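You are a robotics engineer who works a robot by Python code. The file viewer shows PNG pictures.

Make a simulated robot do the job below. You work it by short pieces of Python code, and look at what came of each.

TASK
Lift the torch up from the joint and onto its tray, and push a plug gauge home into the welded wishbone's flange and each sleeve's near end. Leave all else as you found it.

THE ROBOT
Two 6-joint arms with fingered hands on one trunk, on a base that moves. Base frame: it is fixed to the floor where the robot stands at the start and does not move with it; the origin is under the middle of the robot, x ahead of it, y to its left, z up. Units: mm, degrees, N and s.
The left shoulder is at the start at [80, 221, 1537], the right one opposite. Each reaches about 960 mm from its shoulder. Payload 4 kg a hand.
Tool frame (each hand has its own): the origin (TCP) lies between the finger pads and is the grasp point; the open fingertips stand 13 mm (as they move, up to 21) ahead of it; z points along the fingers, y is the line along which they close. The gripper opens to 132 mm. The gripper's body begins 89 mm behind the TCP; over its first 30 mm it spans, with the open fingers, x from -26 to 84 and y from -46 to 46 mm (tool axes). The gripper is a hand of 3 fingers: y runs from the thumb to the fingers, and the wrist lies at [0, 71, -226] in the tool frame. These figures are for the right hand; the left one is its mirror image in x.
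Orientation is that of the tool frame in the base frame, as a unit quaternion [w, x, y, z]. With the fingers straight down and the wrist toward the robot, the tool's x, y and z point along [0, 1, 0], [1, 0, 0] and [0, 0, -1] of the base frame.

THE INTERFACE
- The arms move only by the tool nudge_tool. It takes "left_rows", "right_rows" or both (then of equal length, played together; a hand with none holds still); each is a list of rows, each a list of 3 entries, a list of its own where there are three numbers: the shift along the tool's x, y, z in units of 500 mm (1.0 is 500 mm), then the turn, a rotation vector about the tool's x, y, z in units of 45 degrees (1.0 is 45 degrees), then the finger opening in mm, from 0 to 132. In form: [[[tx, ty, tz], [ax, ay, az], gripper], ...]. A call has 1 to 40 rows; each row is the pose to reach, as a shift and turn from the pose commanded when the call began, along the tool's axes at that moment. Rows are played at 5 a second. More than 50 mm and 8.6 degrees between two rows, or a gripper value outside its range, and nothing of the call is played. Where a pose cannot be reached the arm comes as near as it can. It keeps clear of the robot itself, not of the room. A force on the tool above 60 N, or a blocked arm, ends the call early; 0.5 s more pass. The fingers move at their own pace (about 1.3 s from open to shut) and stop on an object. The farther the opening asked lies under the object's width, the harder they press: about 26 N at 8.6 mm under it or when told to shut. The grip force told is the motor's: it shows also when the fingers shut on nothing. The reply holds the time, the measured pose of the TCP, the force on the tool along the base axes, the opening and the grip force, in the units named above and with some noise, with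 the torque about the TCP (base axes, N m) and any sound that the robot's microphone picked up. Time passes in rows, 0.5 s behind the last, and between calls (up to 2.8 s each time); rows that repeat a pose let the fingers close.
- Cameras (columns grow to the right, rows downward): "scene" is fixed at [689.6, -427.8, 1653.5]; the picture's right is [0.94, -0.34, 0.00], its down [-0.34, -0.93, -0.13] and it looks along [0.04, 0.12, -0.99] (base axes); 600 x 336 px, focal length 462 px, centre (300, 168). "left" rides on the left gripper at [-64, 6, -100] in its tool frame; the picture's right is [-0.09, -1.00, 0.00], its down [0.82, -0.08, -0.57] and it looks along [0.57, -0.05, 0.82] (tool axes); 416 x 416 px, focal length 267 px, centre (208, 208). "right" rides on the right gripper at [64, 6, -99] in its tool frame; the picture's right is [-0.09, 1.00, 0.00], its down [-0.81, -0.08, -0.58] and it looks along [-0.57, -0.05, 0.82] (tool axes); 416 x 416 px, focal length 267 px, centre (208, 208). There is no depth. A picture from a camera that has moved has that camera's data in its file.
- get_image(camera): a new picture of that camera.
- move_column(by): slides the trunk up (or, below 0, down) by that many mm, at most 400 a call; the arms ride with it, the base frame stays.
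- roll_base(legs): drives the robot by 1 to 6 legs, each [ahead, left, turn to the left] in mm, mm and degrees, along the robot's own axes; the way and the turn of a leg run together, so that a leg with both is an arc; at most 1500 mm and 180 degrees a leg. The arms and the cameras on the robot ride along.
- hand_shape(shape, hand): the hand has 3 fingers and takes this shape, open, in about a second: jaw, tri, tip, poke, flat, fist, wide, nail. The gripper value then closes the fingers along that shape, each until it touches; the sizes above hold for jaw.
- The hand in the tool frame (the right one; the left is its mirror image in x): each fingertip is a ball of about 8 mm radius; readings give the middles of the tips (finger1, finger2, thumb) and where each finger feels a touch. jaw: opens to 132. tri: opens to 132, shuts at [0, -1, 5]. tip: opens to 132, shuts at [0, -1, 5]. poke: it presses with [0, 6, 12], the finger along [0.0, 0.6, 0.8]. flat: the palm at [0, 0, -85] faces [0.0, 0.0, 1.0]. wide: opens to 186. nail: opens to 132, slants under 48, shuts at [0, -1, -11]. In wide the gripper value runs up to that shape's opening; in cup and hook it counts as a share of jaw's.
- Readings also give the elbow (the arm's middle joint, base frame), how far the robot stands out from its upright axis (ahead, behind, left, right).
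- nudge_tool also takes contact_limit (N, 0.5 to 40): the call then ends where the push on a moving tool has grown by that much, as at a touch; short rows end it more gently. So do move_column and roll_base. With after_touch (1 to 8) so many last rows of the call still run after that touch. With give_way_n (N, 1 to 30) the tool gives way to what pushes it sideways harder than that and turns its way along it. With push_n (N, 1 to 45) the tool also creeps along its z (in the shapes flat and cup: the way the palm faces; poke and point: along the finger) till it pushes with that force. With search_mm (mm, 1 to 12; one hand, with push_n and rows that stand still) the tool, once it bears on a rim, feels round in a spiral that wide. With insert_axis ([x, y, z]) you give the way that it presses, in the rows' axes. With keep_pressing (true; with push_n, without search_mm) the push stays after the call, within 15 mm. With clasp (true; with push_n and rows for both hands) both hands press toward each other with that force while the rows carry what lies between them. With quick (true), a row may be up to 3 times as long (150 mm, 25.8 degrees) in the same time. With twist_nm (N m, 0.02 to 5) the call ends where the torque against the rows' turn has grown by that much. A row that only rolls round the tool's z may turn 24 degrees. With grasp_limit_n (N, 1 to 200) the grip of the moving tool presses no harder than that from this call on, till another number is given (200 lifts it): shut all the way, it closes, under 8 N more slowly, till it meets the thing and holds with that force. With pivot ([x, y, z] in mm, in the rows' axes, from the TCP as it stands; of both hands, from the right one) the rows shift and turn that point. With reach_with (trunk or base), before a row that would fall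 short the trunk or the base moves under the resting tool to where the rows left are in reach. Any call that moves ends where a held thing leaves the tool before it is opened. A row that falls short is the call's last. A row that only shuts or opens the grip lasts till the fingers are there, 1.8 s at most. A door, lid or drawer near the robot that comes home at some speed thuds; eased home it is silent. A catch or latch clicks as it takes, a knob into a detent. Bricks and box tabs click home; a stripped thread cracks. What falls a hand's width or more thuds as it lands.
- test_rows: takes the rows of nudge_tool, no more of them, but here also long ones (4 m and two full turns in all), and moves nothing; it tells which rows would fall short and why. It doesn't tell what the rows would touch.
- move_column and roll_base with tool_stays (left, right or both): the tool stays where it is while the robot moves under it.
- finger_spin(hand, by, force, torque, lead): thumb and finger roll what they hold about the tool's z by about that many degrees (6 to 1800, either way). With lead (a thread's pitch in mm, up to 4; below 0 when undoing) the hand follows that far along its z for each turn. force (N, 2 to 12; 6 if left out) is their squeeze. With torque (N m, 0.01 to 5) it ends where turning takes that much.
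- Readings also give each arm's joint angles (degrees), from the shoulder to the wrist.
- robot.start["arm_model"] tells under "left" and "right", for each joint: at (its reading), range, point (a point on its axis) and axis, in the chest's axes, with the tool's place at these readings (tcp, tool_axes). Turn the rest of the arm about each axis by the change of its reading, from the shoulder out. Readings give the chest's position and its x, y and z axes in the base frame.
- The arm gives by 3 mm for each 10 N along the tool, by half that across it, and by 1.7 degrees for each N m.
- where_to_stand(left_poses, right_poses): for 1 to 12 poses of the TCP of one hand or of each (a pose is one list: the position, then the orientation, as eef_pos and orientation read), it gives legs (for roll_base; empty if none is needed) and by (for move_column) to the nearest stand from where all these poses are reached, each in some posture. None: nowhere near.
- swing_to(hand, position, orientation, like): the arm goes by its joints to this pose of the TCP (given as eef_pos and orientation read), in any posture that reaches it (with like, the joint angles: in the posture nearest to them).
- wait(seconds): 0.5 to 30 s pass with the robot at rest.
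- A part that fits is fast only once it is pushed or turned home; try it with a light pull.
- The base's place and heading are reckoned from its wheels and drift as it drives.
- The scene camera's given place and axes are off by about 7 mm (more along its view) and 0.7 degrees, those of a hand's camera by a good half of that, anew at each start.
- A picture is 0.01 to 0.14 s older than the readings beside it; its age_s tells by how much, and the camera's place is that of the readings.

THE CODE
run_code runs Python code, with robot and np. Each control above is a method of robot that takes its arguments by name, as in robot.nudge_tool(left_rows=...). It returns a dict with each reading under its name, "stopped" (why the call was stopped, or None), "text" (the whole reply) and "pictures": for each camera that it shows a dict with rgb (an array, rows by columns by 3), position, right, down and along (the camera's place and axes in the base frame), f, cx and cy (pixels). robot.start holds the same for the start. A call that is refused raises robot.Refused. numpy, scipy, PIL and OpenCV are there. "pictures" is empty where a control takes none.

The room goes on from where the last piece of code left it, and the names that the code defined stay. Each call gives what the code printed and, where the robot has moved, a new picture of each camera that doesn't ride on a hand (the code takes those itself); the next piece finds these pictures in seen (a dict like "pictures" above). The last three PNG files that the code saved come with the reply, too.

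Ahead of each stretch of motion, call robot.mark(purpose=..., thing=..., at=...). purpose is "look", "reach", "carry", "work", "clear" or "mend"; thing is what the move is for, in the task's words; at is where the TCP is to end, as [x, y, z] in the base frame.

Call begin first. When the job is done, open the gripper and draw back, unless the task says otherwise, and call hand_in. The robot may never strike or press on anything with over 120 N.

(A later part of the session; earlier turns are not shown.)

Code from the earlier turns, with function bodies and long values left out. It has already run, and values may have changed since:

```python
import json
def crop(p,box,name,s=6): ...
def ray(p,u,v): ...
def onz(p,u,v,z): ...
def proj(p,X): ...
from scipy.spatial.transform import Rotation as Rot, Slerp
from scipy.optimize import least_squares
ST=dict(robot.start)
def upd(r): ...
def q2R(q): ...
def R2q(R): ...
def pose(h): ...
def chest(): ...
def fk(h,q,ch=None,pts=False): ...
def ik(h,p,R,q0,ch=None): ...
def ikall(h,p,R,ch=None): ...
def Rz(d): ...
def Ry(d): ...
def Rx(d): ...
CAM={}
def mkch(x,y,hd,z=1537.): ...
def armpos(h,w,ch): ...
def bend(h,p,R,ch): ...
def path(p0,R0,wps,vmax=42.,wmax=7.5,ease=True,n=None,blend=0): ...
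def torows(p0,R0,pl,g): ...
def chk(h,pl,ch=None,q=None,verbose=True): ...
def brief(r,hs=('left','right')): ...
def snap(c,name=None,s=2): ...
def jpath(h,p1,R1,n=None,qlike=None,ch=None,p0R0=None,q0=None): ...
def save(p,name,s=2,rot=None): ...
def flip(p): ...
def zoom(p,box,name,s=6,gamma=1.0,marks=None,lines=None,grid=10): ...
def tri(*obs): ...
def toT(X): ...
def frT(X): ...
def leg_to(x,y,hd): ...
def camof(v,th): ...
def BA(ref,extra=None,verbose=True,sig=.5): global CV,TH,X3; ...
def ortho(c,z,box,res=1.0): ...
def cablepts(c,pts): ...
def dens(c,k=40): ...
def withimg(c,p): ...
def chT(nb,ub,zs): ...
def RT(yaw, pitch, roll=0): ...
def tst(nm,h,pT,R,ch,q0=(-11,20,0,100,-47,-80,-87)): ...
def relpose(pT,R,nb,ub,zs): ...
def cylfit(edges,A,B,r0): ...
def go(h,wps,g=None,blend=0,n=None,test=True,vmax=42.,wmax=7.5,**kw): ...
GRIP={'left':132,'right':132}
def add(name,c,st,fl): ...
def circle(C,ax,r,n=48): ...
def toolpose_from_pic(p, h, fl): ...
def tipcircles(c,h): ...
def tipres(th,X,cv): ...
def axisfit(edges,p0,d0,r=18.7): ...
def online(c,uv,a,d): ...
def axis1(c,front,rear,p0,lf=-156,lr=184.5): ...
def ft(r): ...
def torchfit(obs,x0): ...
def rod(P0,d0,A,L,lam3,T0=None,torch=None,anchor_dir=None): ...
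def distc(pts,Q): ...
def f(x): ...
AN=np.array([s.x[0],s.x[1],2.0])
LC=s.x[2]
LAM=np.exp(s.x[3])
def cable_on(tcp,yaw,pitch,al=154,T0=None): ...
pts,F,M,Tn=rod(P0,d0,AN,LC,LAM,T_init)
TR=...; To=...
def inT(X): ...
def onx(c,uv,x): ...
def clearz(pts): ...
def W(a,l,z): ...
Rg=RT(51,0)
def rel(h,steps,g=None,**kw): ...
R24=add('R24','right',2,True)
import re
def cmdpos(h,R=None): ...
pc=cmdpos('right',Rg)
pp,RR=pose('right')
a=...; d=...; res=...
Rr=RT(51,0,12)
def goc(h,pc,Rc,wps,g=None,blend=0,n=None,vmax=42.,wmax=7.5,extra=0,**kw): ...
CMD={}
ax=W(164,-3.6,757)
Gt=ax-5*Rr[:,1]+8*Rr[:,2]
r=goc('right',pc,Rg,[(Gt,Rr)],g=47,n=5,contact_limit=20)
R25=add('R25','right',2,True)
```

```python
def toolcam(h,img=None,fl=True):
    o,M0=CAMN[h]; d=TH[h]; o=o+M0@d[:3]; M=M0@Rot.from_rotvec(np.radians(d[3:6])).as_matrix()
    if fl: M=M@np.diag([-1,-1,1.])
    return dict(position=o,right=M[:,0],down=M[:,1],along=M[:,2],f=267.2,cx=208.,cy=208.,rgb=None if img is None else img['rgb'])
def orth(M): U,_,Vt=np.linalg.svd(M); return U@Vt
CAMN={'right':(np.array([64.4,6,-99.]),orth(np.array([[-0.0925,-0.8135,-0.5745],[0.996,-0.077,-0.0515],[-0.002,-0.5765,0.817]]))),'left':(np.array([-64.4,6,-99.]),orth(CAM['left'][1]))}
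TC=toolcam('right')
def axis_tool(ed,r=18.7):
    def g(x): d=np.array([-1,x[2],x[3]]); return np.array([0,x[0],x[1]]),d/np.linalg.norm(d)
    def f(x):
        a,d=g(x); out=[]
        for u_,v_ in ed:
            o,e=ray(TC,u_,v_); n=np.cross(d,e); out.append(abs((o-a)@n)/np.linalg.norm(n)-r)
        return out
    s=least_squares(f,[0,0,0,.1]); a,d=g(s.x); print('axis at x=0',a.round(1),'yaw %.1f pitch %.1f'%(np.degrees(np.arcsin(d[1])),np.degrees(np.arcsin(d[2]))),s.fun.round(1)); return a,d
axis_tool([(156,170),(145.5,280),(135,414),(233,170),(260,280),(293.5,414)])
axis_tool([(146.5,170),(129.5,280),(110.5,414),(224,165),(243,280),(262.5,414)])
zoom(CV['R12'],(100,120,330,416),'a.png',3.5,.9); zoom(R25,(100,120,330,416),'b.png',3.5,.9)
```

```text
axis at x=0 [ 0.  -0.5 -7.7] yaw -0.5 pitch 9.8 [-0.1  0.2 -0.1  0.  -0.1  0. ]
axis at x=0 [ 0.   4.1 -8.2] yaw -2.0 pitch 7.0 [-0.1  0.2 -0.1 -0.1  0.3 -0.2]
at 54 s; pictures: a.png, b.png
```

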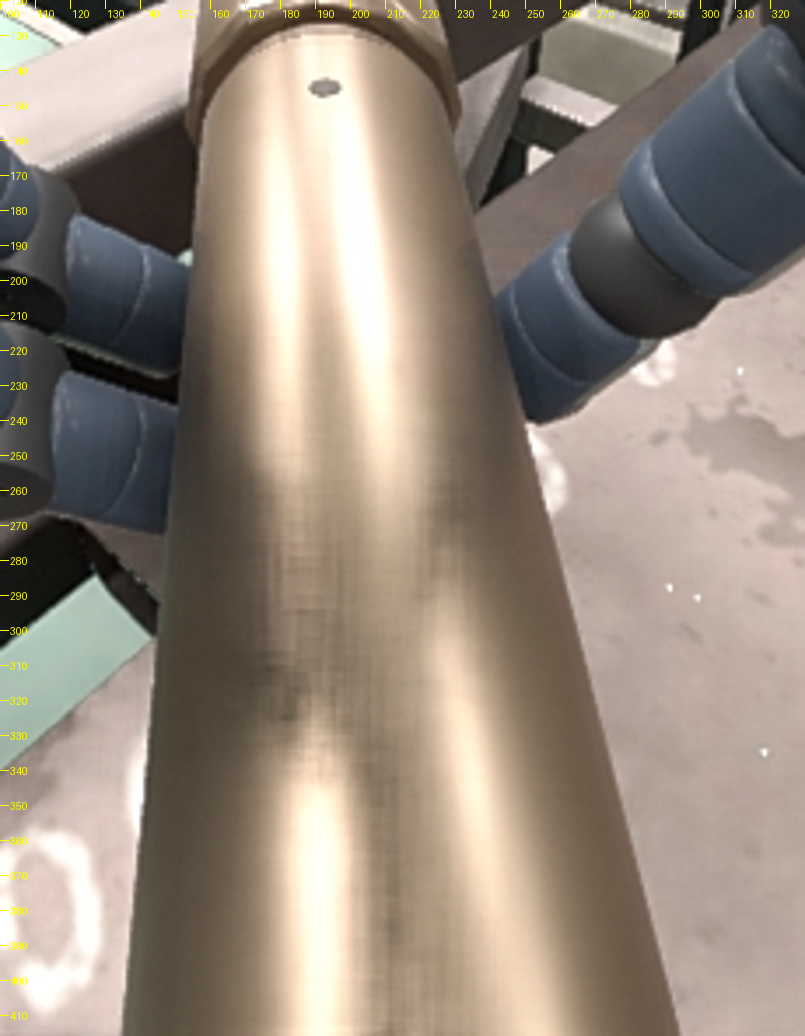

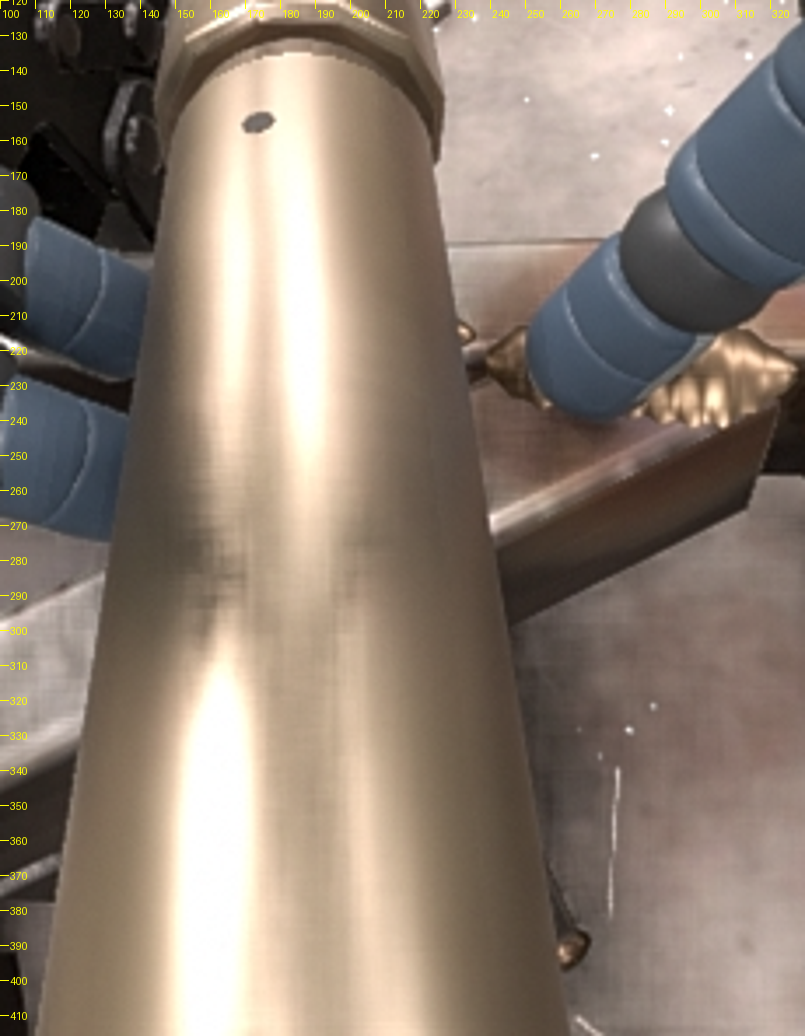

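```python
pp,RR=CMD['right']
ax=pp+RR@np.array([0,4.0,-1.5]); Rr=RT(51,-2,9); Gt=ax-3.5*Rr[:,1]+6.5*Rr[:,2]; print(inT(ax),inT(Gt))
r=goc('right',pp,RR,[(Gt,Rr)],g=47,n=3,contact_limit=12); ft(r)
R26=add('R26','right',2,True)
zoom(R26,(0,100,416,416),'right.png',3,.9,grid=20)
```

```text
[164.   -3.2 750.4] [163.8  -5.7 743.5]
t 55.4 stopped: None
right [1379.4, -543.8, 744.4] [-0.018, -0.002, 0.996, 0.082] F [-1.1, -1.6, 1.5] T [0.11, -0.04, -0.01] w 46.6 0.0 q [-6.1, 28.0, 0.0, 66.8, -23.4, -74.6, -133.1]
base [1110.6, 84.9, -50.7] chest [1114.0, 78.6, 1303.2]
  > right_touch: [-, [-12.9, 53.8, -17.1], -]
  > right joints allow a turn about the tool's z of: [70.0, -30.0]
TCP in table frame [1292.   727.5  744.4] tips [[11.9, 31.2, 5.0], [-12.4, 30.2, 4.6], [-0.1, -33.1, 4.4]]
T-frame F [ 0.548 -1.863  1.5  ] T [ 0.1   0.06 -0.01] | tool F [ 1.164 -1.332 -1.7  ] T [-0.11  -0.041 -0.001]
pic 26 right [1320.2 -554.1  844.1] [ 0.541  0.083 -0.837]
at 55 s; pictures: scene, right.png
```

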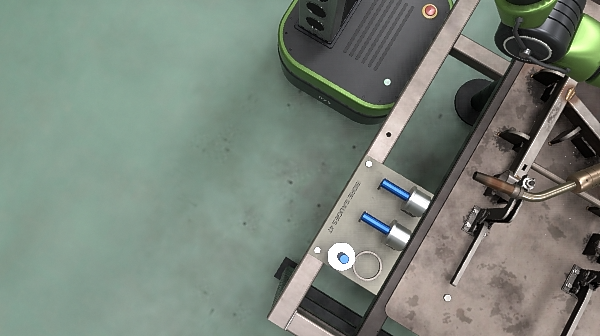

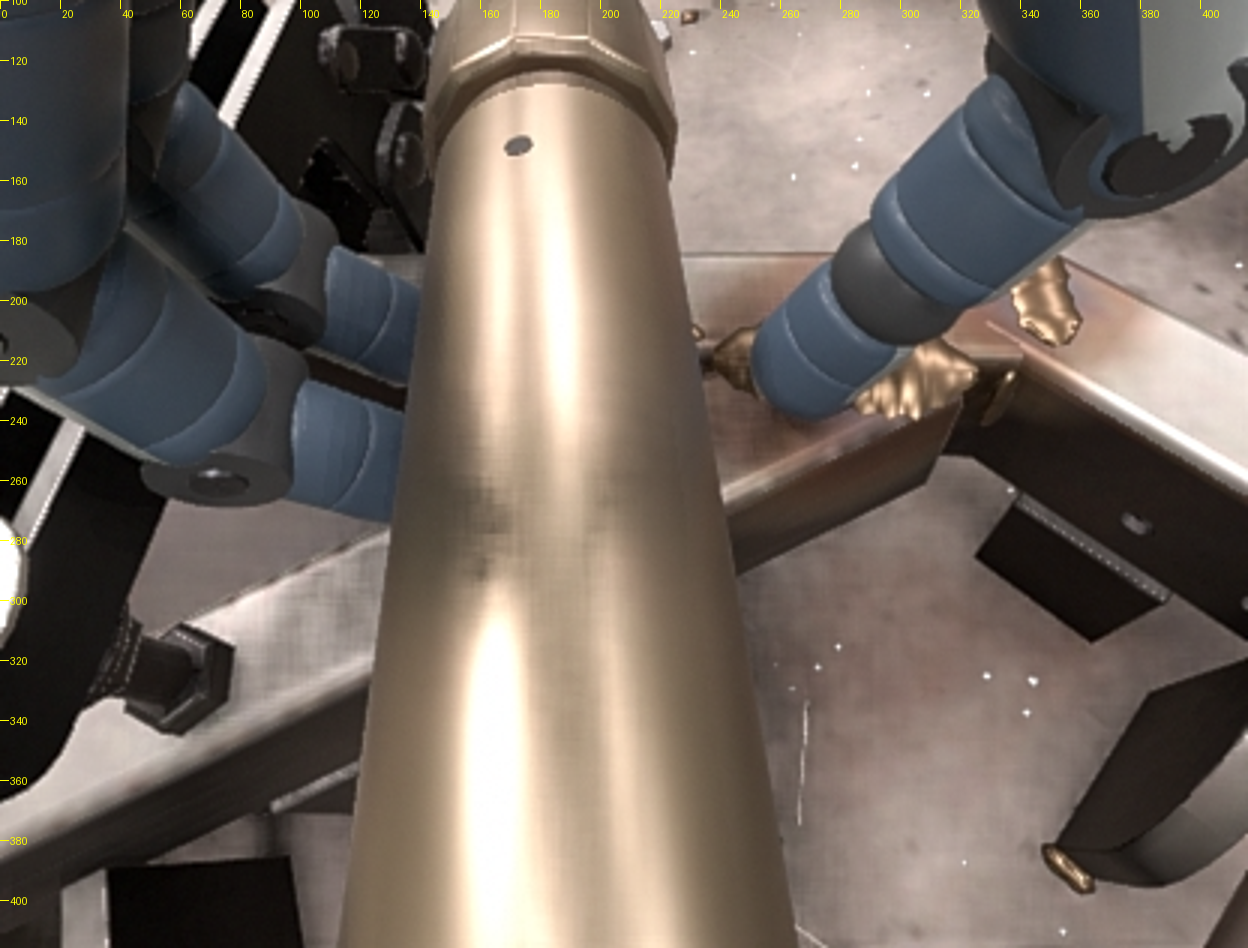

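```python
axis_tool([(143.7,170),(128.7,280),(113,414),(223,170),(244.3,280),(265.3,414)],20)
axis_tool([(146.5,170),(129.5,280),(110.5,414),(224,165),(243,280),(262.5,414)],20)
axis_tool([(156,170),(145.5,280),(135,414),(233,170),(260,280),(293.5,414)],20)
r=rel('right',[(0,1.5,1.0),(0,2.5,1.5),(0,2.5,1.5),(0,2.5,1.5)],g=0); ft(r)
R27=add('R27','right',2,True)
zoom(R27,(0,100,416,416),'right.png',3,.9,grid=20)
```

```text
axis at x=0 [ 0.   5.  -3.4] yaw -0.9 pitch 6.5 [-0.1  0.2 -0.2 -0.2  0.5 -0.3]
axis at x=0 [ 0.   4.5 -2.3] yaw -2.0 pitch 7.0 [-0.1  0.2 -0.1 -0.1  0.3 -0.2]
axis at x=0 [ 0.  -0.6 -2. ] yaw -0.5 pitch 9.8 [-0.1  0.2 -0.1  0.  -0.1  0. ]
t 56.8 stopped: None
right [1380.1, -541.9, 744.7] [-0.017, -0.001, 0.996, 0.084] F [-1.0, -5.4, 0.0] T [0.29, -0.12, 0.02] w 32.7 25.9 q [-6.1, 27.8, 0.0, 67.0, -23.2, -74.8, -133.1]
base [1110.6, 84.8, -50.7] chest [1115.1, 78.2, 1303.0]
  > right_touch: [[10.4, 21.5, 2.0], [-12.8, 20.9, 4.2], [0.4, -14.4, 1.8]]
  > right joints allow a turn about the tool's z of: [70.0, -30.0]
TCP in table frame [1290.9  729.3  744.7] tips [[12.5, 25.7, 5.3], [-11.8, 25.8, 4.4], [0.4, -19.1, 3.3]]
T-frame F [ 3.56  -4.182  0.   ] T [0.276 0.149 0.02 ] | tool F [ 1.026 -5.325 -0.87 ] T [-0.289 -0.115 -0.05 ]
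pic 27 right [1319.3 -552.3  844.6] [ 0.542  0.088 -0.836]
at 57 s; pictures: scene, right.png
```

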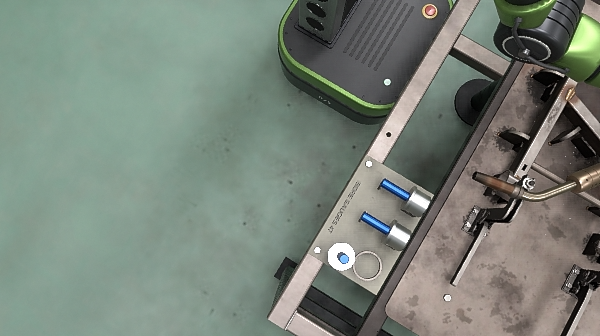

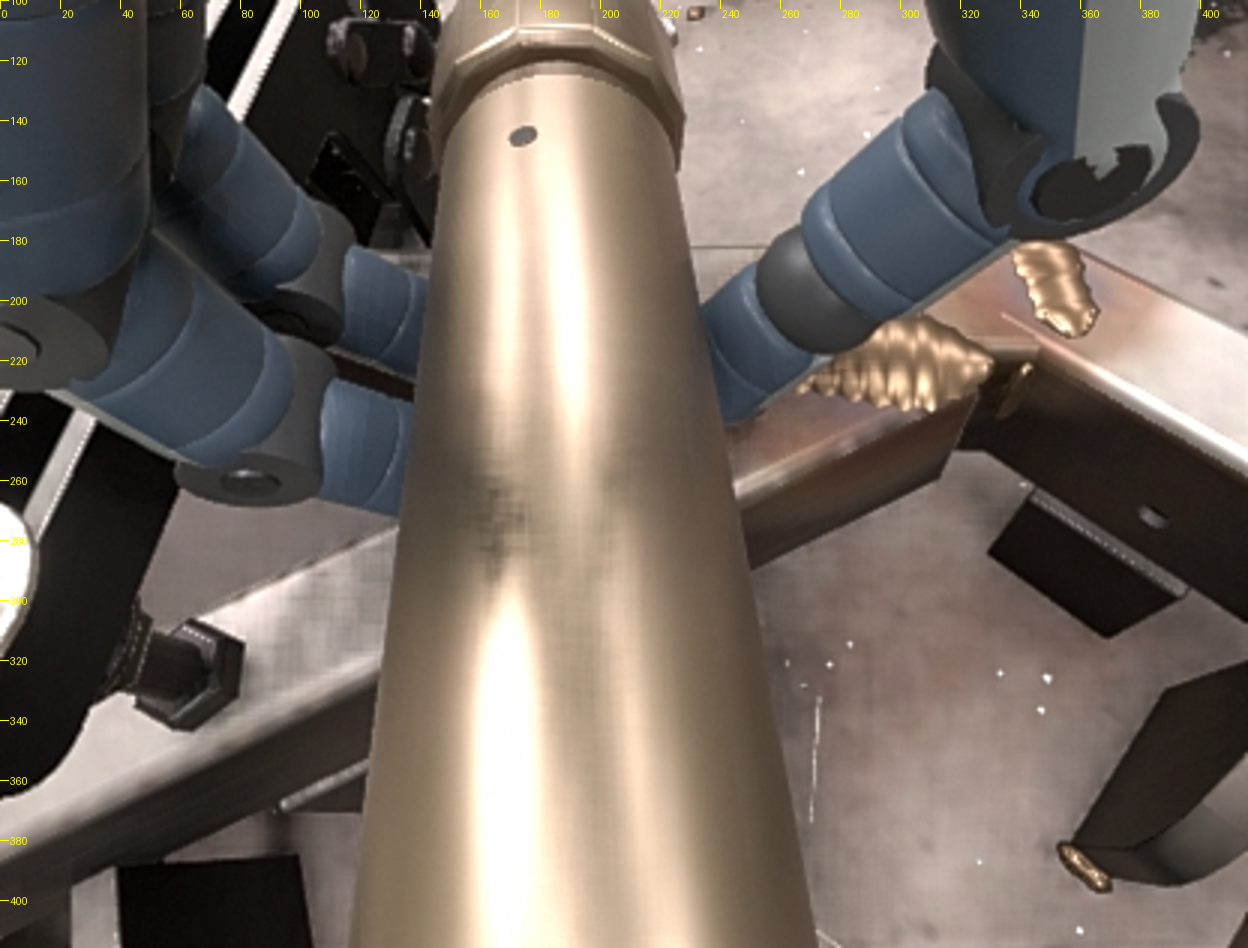

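```python
robot.mark(purpose='carry',thing='torch',at=frT([1440,80,745]).round().tolist())
r=rel('right',[(0,-1.5,-4),(0,-3,-11),(0,-4,-20),(0,-5,-30),(0,-5,-40),(0,-5,-48),(0,-5,-52)]); ft(r)
R28=add('R28','right',2,True); L29=add('L29','left',2,False)
zoom(R28,(0,0,416,416),'right.png',2.5,.9,grid=20); zoom(L29,(0,60,300,416),'a.png',3,.8,grid=20)
```

```text
t 58.7 stopped: None
right [1379.1, -552.3, 791.4] [-0.02, -0.005, 0.996, 0.082] F [-3.6, 2.2, -13.2] T [0.13, -0.01, 0.29] w 31.8 26.0 q [-5.5, 29.3, 0.0, 72.6, -22.5, -80.8, -137.1]
base [1110.5, 84.9, -50.7] chest [1114.8, 77.3, 1303.6]
  > right_touch: [[10.5, 21.2, -0.4], [-11.9, 21.4, 4.7], [-0.1, -14.2, 1.7]]
  > right joints allow a turn about the tool's z of: [90.0, -30.0]
TCP in table frame [1298.4  721.9  791.4] tips [[11.9, 24.4, 4.4], [-12.1, 26.9, 5.2], [0.4, -19.1, 3.3]]
T-frame F [ -3.978  -1.406 -13.2  ] T [0.09  0.095 0.29 ] | tool F [ 3.052  0.034 13.517] T [-0.118  0.037 -0.293]
pic 28 right [1319.3 -563.9  893.5] [ 0.538  0.092 -0.838]
pic 29 left [1703.6  -76.1 1231. ] [-0.046 -0.892 -0.45 ]
at 59 s; pictures: scene, right.png, a.png
```

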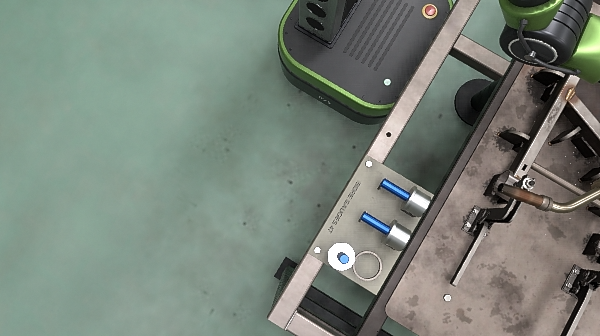

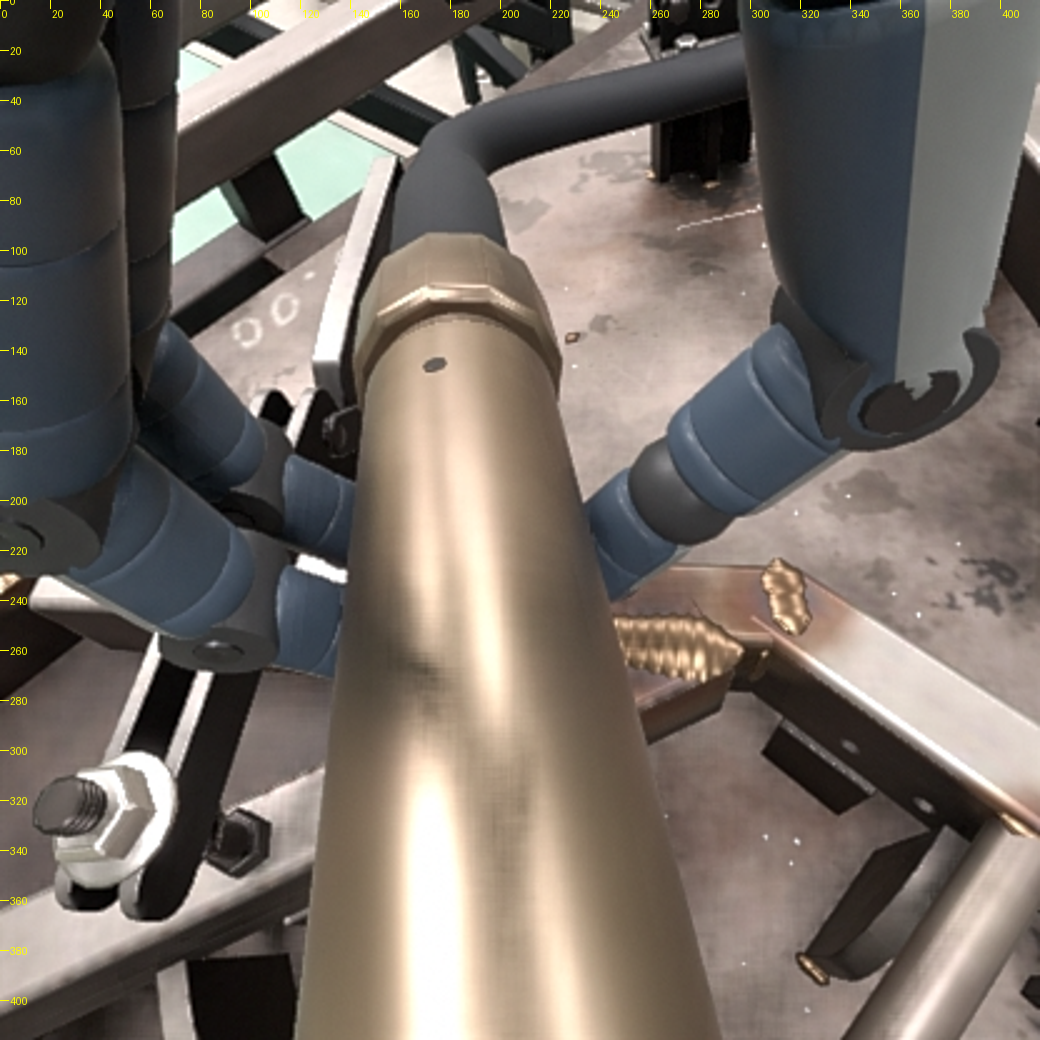

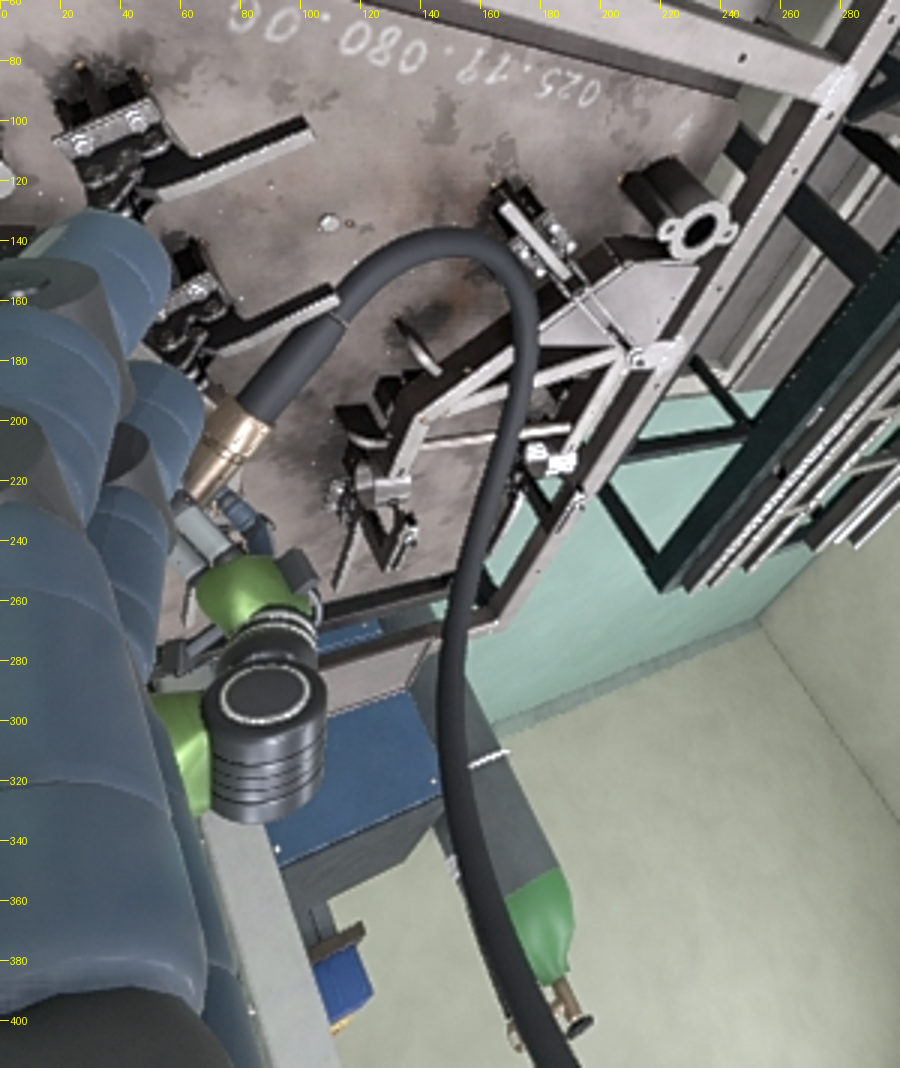

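```python
axis_tool([(144,170),(133.5,280),(118,414),(225,170),(254.5,280),(289,414)],20)
for zs,p,yaw,roll in [(1303,(1200,705,880),48,9),(1303,(1170,690,880),45,9),(1550,(1170,690,1110),42,9),(1550,(1170,620,1110),40,5)]:
    tst(str(zs),'right',p,RT(yaw,-2,roll),chT(634,915,zs),q0=ST['right_joint angles'])
for zs,p,yaw,pt,roll in [(1550,(1300,150,1050),20,4,5),(1400,(1350,100,950),15,6,0),(1300,(1400,85,900),12,10,0),(1300,(1420,85,900),12,10,0),(1150,(1440,82,745),9,10,0)]:
    tst(str(zs),'right',p,RT(yaw,pt,roll),chT(670,470,zs),q0=ST['right_joint angles'])
```

```text
axis at x=0 [ 0.   3.5 -6.3] yaw 1.0 pitch 10.9 [ 0.1 -0.2  0.2 -0.   0.1 -0.1]
1303       [  -5.   19.    0.  104.  -24. -100. -143.] err 0 elbow [872. 708. 962.]
1303       [  -3.   15.    0.  109.  -24. -103. -143.] err 0 elbow [848. 702. 951.]
1550       [  -3.   14.    0.  108.  -25. -101. -139.] err 0 elbow [ 842.  702. 1196.]
1550       [   4.   13.    0.  109.  -26.  -96. -144.] err 0 elbow [ 833.  686. 1193.]
1550       [   6.   23.    0.   83.  -29.  -87. -118.] err 0 elbow [ 931.  230. 1221.]
1400       [   9.   31.    0.   77.  -34.  -86. -116.] err 0 elbow [ 977.  214. 1101.]
1300       [  10.   40.    0.   70.  -33.  -85. -113.] err 0 elbow [1018.  203. 1039.]
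1300       [  10.   44.    0.   63.  -34.  -83. -111.] err 0 elbow [1034.  202. 1057.]
1150       [   9.   48.    0.   54.  -35.  -81. -106.] err 0 elbow [1053.  201.  931.]
at 59 s; pictures: none, as the robot has not moved
```

```python
r=go('right',[(frT([1262,708,835]),RT(51,-2,9)),(frT([1175,690,890]),RT(50,-2,9))],blend=2,vmax=16,contact_limit=None) if False else go('right',[(frT([1262,708,835]),RT(51,-2,9)),(frT([1175,690,890]),RT(50,-2,9))],blend=2,vmax=16); ft(r)
R30=add('R30','right',2,True); L31=add('L31','left',2,False)
zoom(R30,(0,0,416,416),'right.png',2.5,.9,grid=20); zoom(L31,(0,60,300,416),'a.png',3,.8,grid=20)
```

```text
t 61.7 stopped: None
right [1279.6, -476.0, 891.7] [-0.015, 0.008, 0.997, 0.078] F [1.0, 0.1, -14.0] T [0.06, 0.07, 0.14] w 23.2 26.1 q [-3.2, 15.4, 0.0, 111.5, -22.6, -103.1, -147.1]
base [1110.6, 84.9, -50.7] chest [1114.7, 77.5, 1303.6]
  > right_touch: [[8.3, 12.7, -2.9], [-12.9, 20.9, 3.9], [-2.0, -10.6, -2.0]]
  > right joints allow a turn about the tool's z of: [30.0, -30.0]
TCP in table frame [1176.4  692.8  891.7] tips [[12.0, 12.9, 2.6], [-12.0, 25.0, 5.2], [-0.2, -13.6, 2.3]]
T-frame F [  0.553   0.839 -14.   ] T [-0.016  0.091  0.14 ] | tool F [-1.434 -2.056 13.81 ] T [-0.055  0.092 -0.129]
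pic 30 right [1217.9 -484.9  992.1] [ 0.546  0.07  -0.835]
pic 31 left [1703.8  -76.3 1230.8] [-0.046 -0.892 -0.45 ]
at 62 s; pictures: scene, right.png, a.png
```

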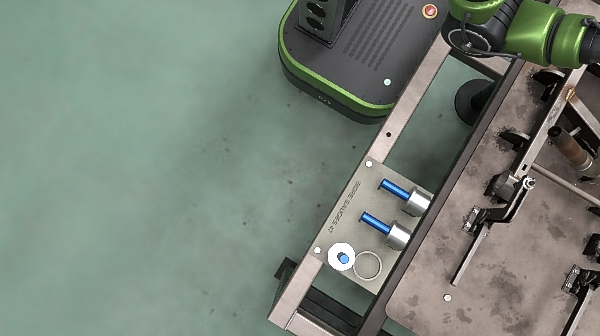

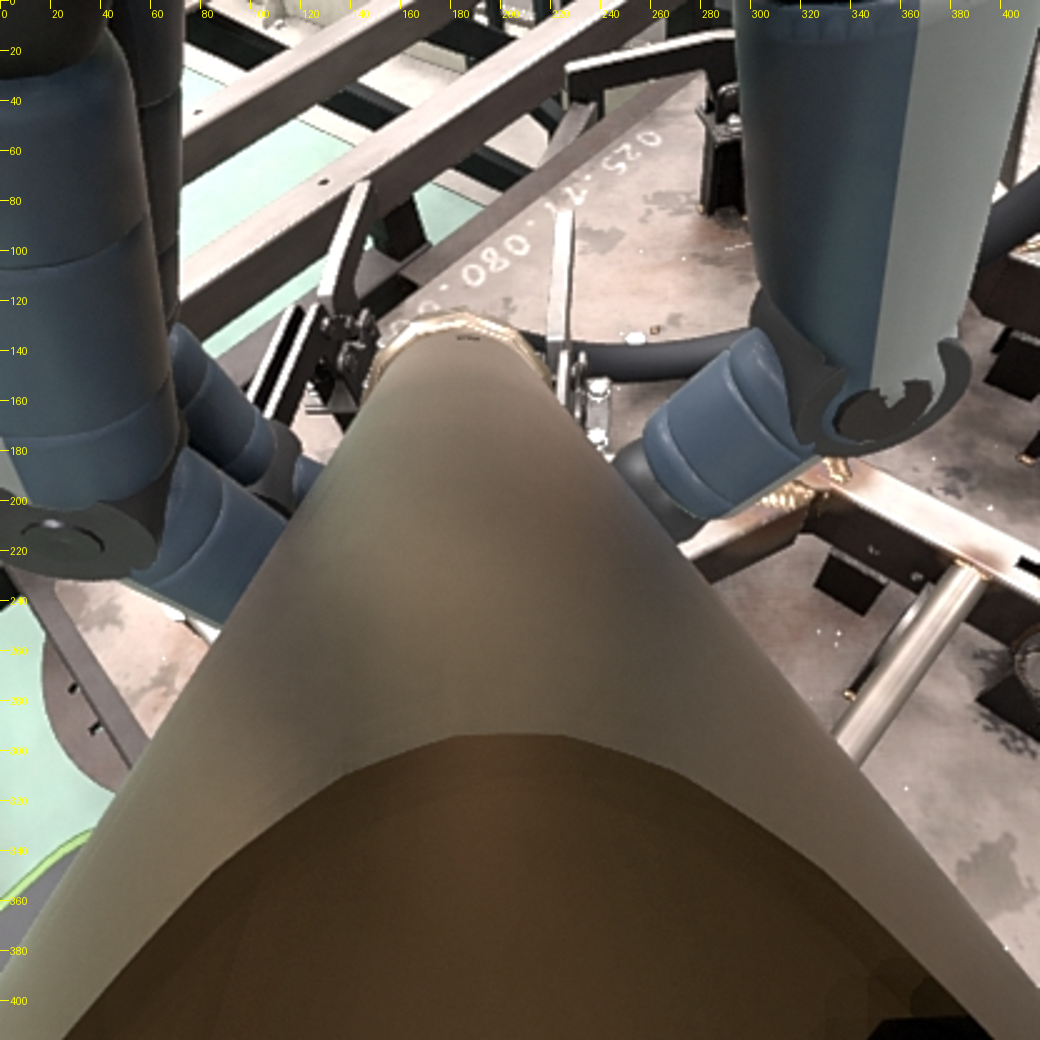

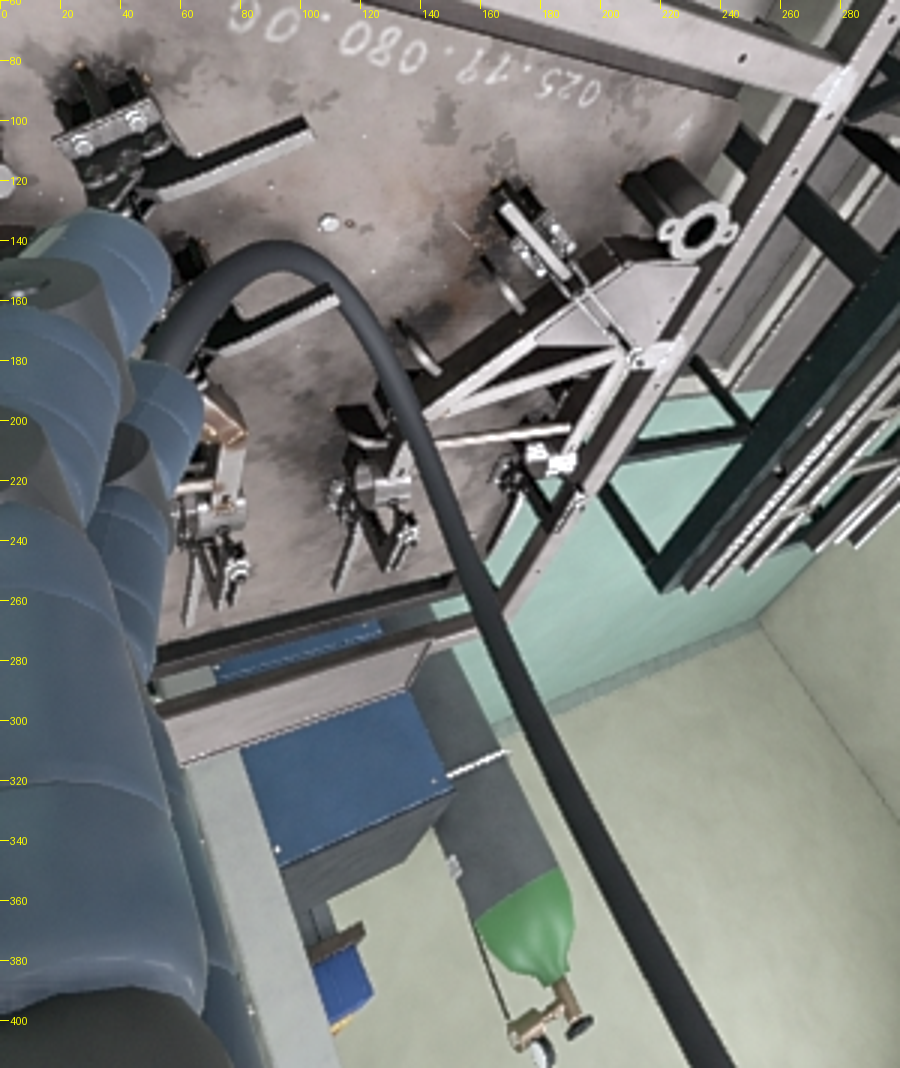

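```python
a_,d_=axis_tool([(140,170),(70,280),(5,375),(237,170),(324,280),(410,386)],20)
pp,RR=pose('right'); dd=RR@d_; aa=pp+RR@a_; print('axis',toT(aa),'yaw',np.degrees(np.arctan2(*toT(dd)[1::-1])),'pitch',np.degrees(np.arcsin(dd[2])),'relief',toT(aa+dd*172))
D=dens(np.array([(170,125),(195,135),(215,140),(240,144),(270,143),(295,137),(340,122),(393,97),(416,78)]))
for p in [(50,180),(57,166),(65,155),(76,147),(88,144),(100,146),(110,153),(122,170),(135,200),(142,217)]:
    c=[tri((L31,*p),(R30,*q)) for q in D]; i=np.argmin([t[1].sum() for t in c]); print(p,D[i].round(),toT(c[i][0]).round(),c[i][1].round(1))
zoom(R30,(170,60,320,200),'a.png',7,.8); zoom(L31,(40,120,160,230),'b.png',8,.7)
```

```text
axis at x=0 [  0.    2.3 -20.6] yaw 0.5 pitch 33.3 [ 0.  -0.1  0.1  0.  -0.1  0. ]
axis [1177.511  692.747  912.378] yaw 56.62346400942468 pitch -34.56639195487758 relief [1255.431  811.024  814.792]
(50, 180) [170. 125.] [1264.  857.  797.] [4.3 4.3]
(57, 166) [170. 125.] [1277.  878.  779.] [2.5 2.5]
(65, 155) [174. 127.] [1292.  891.  760.] [0. 0.]
(76, 147) [201. 137.] [1325.  883.  722.] [0. 0.]
(88, 144) [228. 142.] [1363.  868.  689.] [0.1 0.1]
(100, 146) [255. 143.] [1403.  846.  666.] [0. 0.]
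(110, 153) [281. 140.] [1437.  820.  661.] [0.1 0.1]
(122, 170) [320. 129.] [1475.  775.  681.] [0.2 0.2]
(135, 200) [392.  98.] [1510.  708.  741.] [0.3 0.3]
(142, 217) [416.  78.] [1511.  690.  785.] [10.2 10.2]
at 62 s; pictures: a.png, b.png
```

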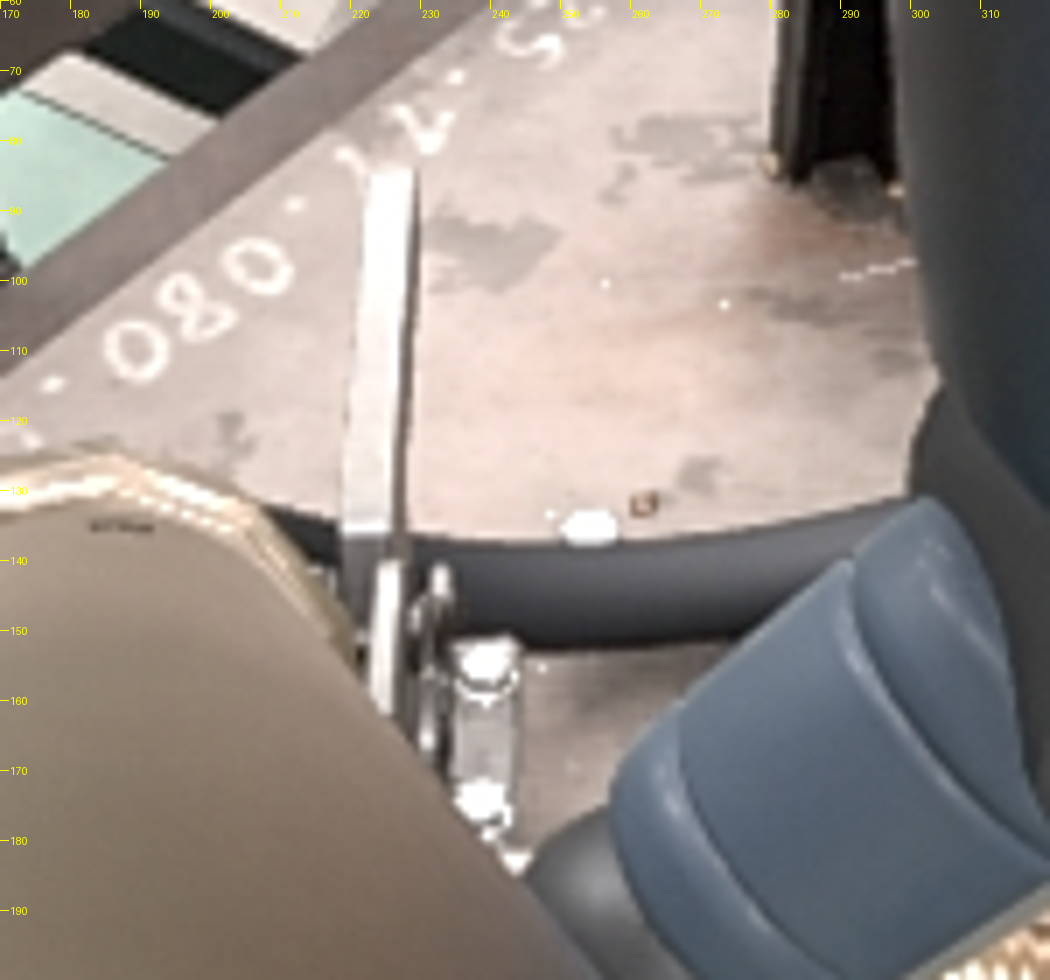

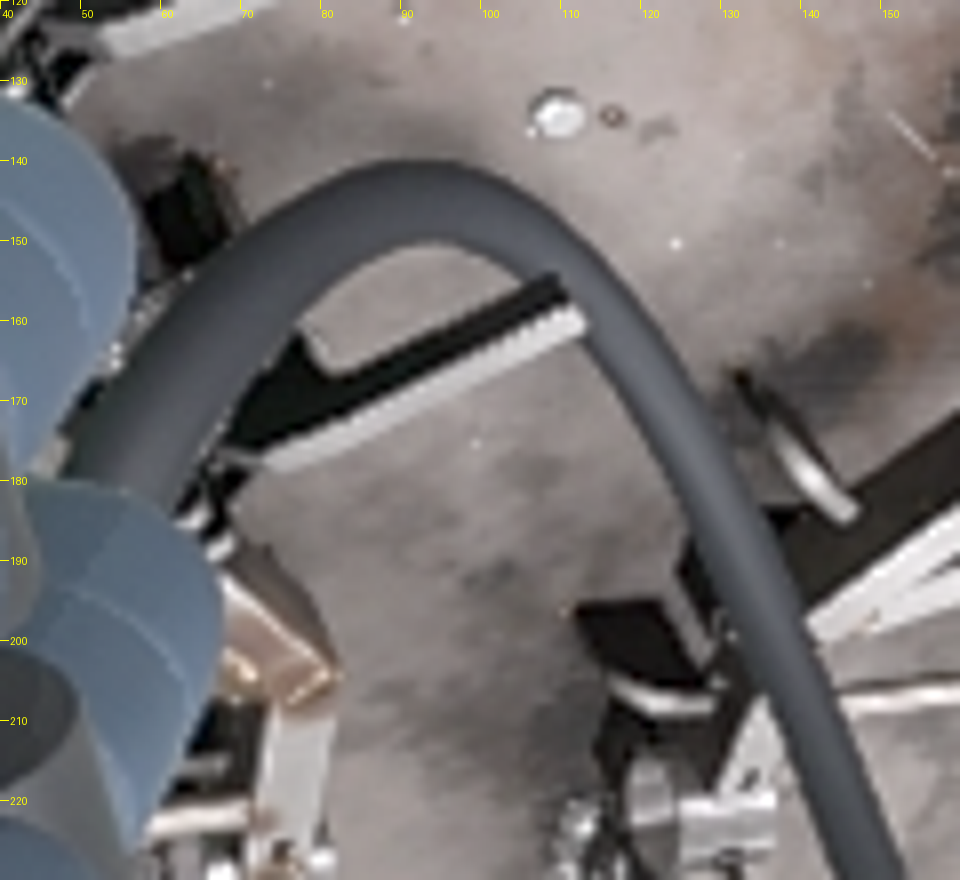

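```python
C1=np.array([(1292,891,760),(1325,883,722),(1363,868,689),(1403,846,666),(1437,820,661),(1475,775,681),(1510,708,741)])/1000
P1=toT(aa+dd*172)/1000; d1=toT(dd)
o,e=ray(R30,187.3,135.3)
for t in np.arange(60,160,.5):
    v=o+e*t-aa
    if np.linalg.norm(v-(v@dd)*dd)<20.3: print('screw along',v@dd,'-> grip at',183.6-v@dd); break
pts,F,M,T1=rod(P1,d1,AN,LC,LAM,Tn); print((pts[:14]*1000).round(),F,M)
cl=[(57,166),(65,155),(76,147),(88,144),(100,146),(110,153),(122,170),(135,200),(150,235),(170,285),(200,345),(235,412)]
zoom(L31,(0,60,300,416),'a.png',2.5,.8,grid=20,lines=[[frT(p*1000) for p in pts[:18]]])
print(toT(tri((L31,76,147),(R30,201,137))[0]))
```

```text
screw along 9.523195967397657 -> grip at 174.07680403260233
[[1255.  811.  815.]
 [1284.  847.  777.]
 [1320.  874.  738.]
 [1367.  893.  707.]
 [1424.  904.  692.]
 [1483.  906.  700.]
 [1534.  899.  732.]
 [1568.  888.  779.]
 [1585.  874.  834.]
 [1589.  861.  892.]
 [1584.  849.  951.]
 [1573.  838. 1008.]
 [1559.  828. 1065.]
 [1544.  820. 1123.]] [-0.147 -0.054 -0.34 ] [-0.025  0.005 -0.015]
[1324.796  883.042  721.638]
at 62 s; pictures: a.png
```

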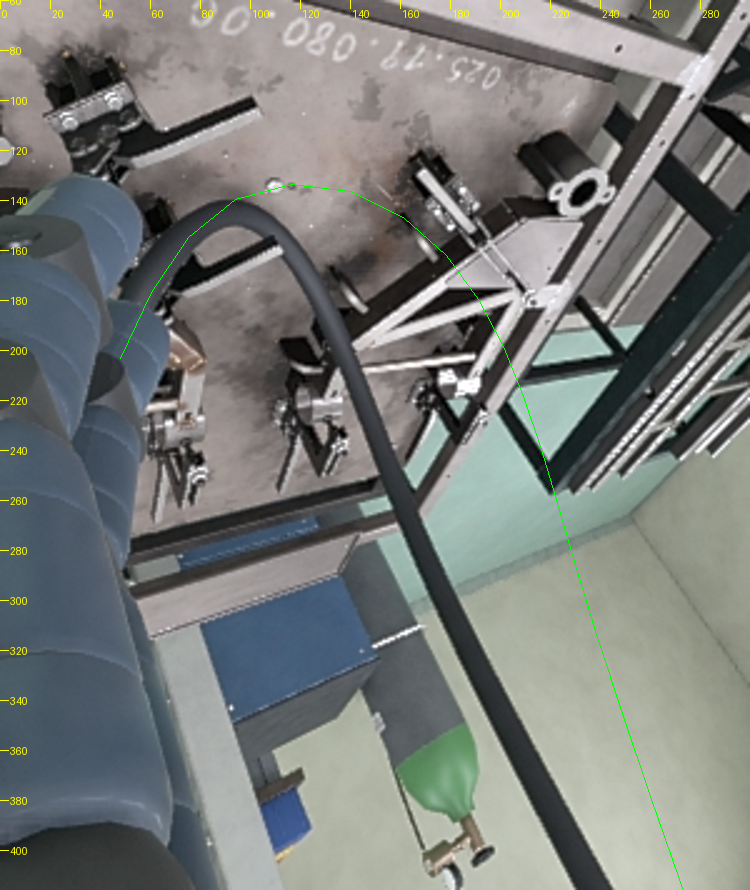

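```python
robot.mark(purpose='mend',thing='torch',at=frT([1225,715,950]).round().tolist())
r=goc('right',frT([1175,690,890]),RT(50,-2,9),[(frT([1217,724,893]),RT(50,10,9)),(frT([1228,722,935]),RT(45,26,6))],blend=2,vmax=9,wmax=3,contact_limit=5); ft(r)
R32=add('R32','right',2,True); L33=add('L33','left',2,False)
zoom(R32,(0,0,416,416),'right.png',2.5,.9,grid=20); zoom(L33,(0,60,300,416),'a.png',3,.8,grid=20)
```

```text
t 66.5 stopped: stopped in row 14 (right hand): the force on the tool changed by as much as was asked; the commanded pose now lies on the row's line, as far along as the tool got
right [1337.1, -496.7, 932.3] [0.222, 0.058, 0.973, 0.034] F [0.4, 0.7, -14.6] T [0.09, 0.3, 0.24] w 13.0 25.9 q [0.4, 12.9, 0.0, 118.8, -9.9, -91.0, -128.7]
base [1110.6, 84.9, -50.7] chest [1114.9, 77.5, 1303.6]
  > right_touch: [[9.0, 24.2, -25.9], [-14.2, 14.3, -2.1], [-1.0, -3.0, -8.5]]
  > right joints allow a turn about the tool's z of: [40.0, -40.0]
  > stopped in row 14 (right hand): the force on the tool changed by as much as was asked; the commanded pose now lies on the row's line, as far along as the tool got
TCP in table frame [1228.7  724.4  932.3] tips [[11.9, 5.2, -1.0], [-12.2, 15.1, 3.7], [0.0, -3.2, -0.5]]
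T-frame F [ -0.291   0.752 -14.6  ] T [-0.176  0.259  0.24 ] | tool F [ 5.978 -0.608 13.33 ] T [-0.145  0.328 -0.164]
pic 32 right [1237.8 -485.9  995. ] [ 0.863 -0.095 -0.496]
pic 33 left [1703.8  -76.3 1230.7] [-0.046 -0.892 -0.45 ]
at 67 s; pictures: scene, right.png, a.png
```

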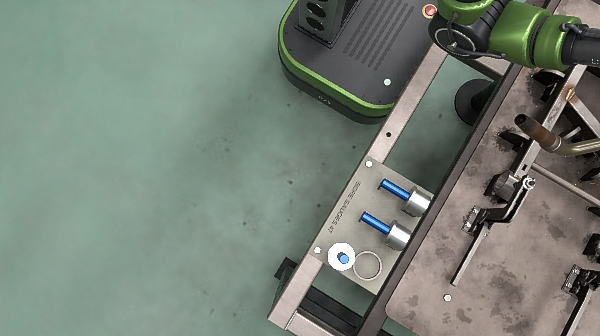

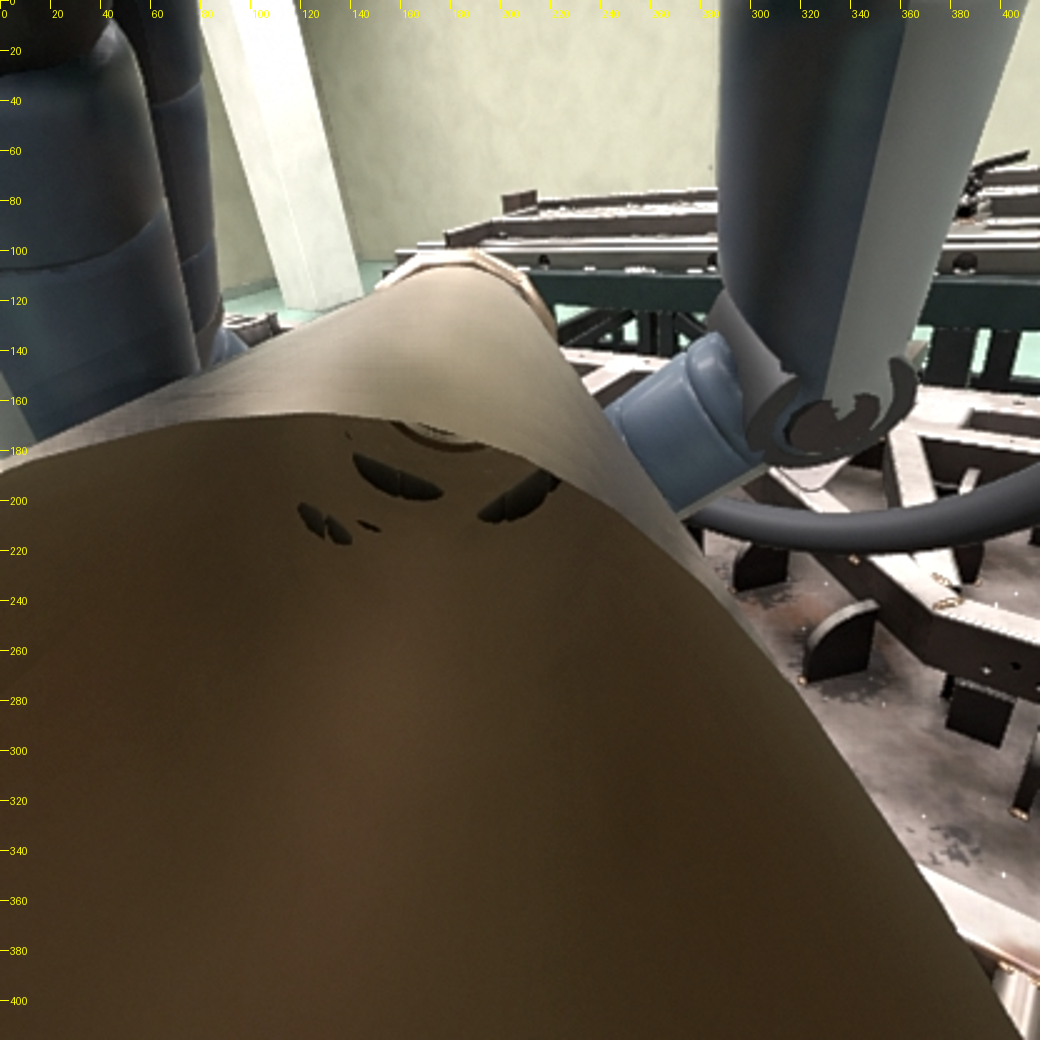

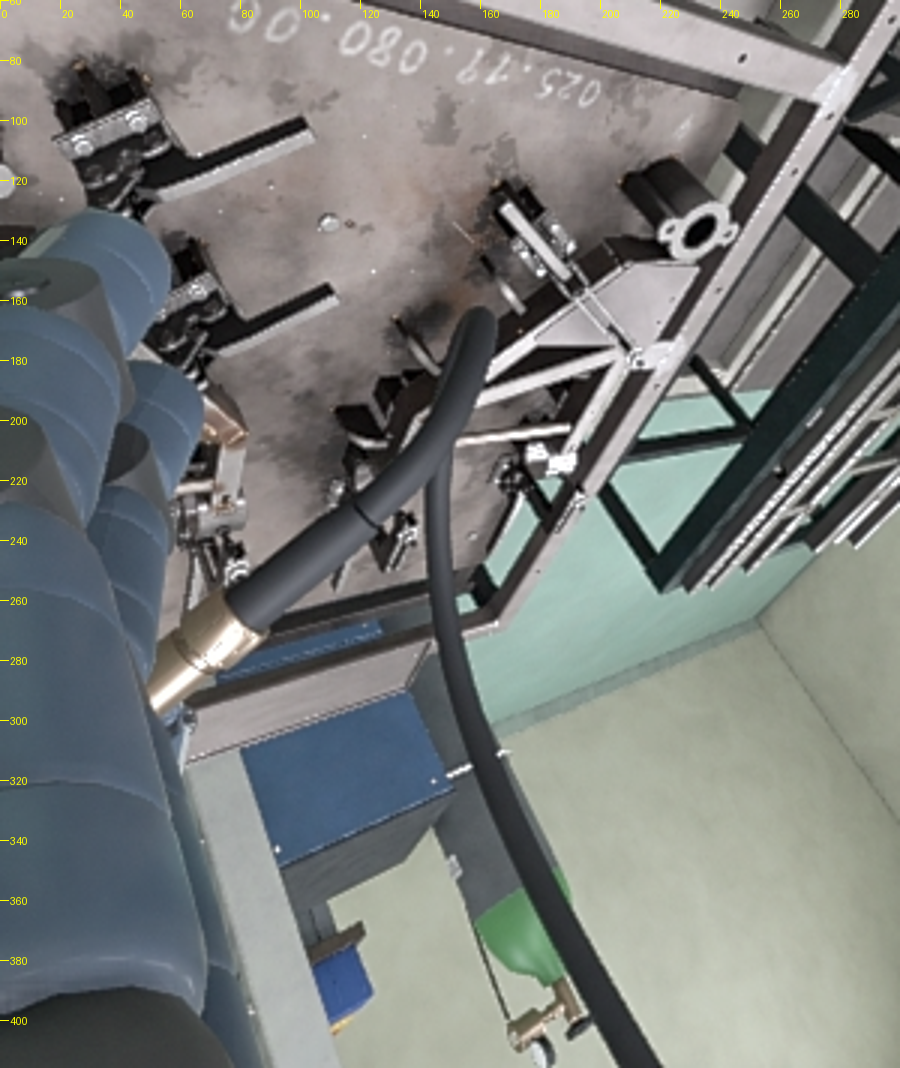

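```python
a_,d_=axis_tool([(150,120),(80,148),(15,178),(224,138),(281,221),(410,414)],20)
pp,RR=pose('right'); dd=RR@d_; aa=pp+RR@a_; print('axis',toT(aa),'yaw',np.degrees(np.arctan2(*toT(dd)[1::-1])),'pitch',np.degrees(np.arcsin(dd[2])),'relief at',online(L33,(123,233),aa,dd),'collar',online(L33,(81,264),aa,dd))
D=dens(np.array([(250,195),(280,203),(310,211),(345,214),(380,208),(416,193)]))
for p in [(152,185),(160,168),(160,180),(152,200),(146,225),(146,250),(152,280)]:
    c=[tri((L33,*p),(R32,*q)) for q in D]; i=np.argmin([t[1].sum() for t in c]); print(p,D[i].round(),toT(c[i][0]).round(),c[i][1].round(1))
S4=robot.get_image(camera='scene')['pictures']['scene']; cs4=withimg(CV['S'],S4)
zoom(cs4,(440,0,600,200),'a.png',5,.8)
```

```text
axis at x=0 [  0.   13.8 -19. ] yaw 2.7 pitch 41.1 [ 0.1  0.7 -0.9 -0.   1.  -1.1]
axis [1214.352  727.174  950.627] yaw 49.55999725464715 pitch -15.332476662619719 relief at (np.float64(177.81391430441545), np.float64(51.76290983751816)) collar (np.float64(81.32796851591392), np.float64(30.56959304538185))
(152, 185) [315. 211.] [1536.  781.  754.] [0.1 0.1]
(160, 168) [282. 204.] [1542.  842.  750.] [0. 0.]
(160, 180) [326. 212.] [1576.  777.  731.] [0. 0.]
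(152, 200) [359. 212.] [1553.  722.  761.] [0.1 0.1]
(146, 225) [407. 197.] [1527.  669.  812.] [0.1 0.1]
(146, 250) [416. 193.] [1490.  655.  863.] [24.1 24.1]
(152, 280) [416. 193.] [1452.  651.  922.] [59.9 59.9]
at 68 s; pictures: a.png
```

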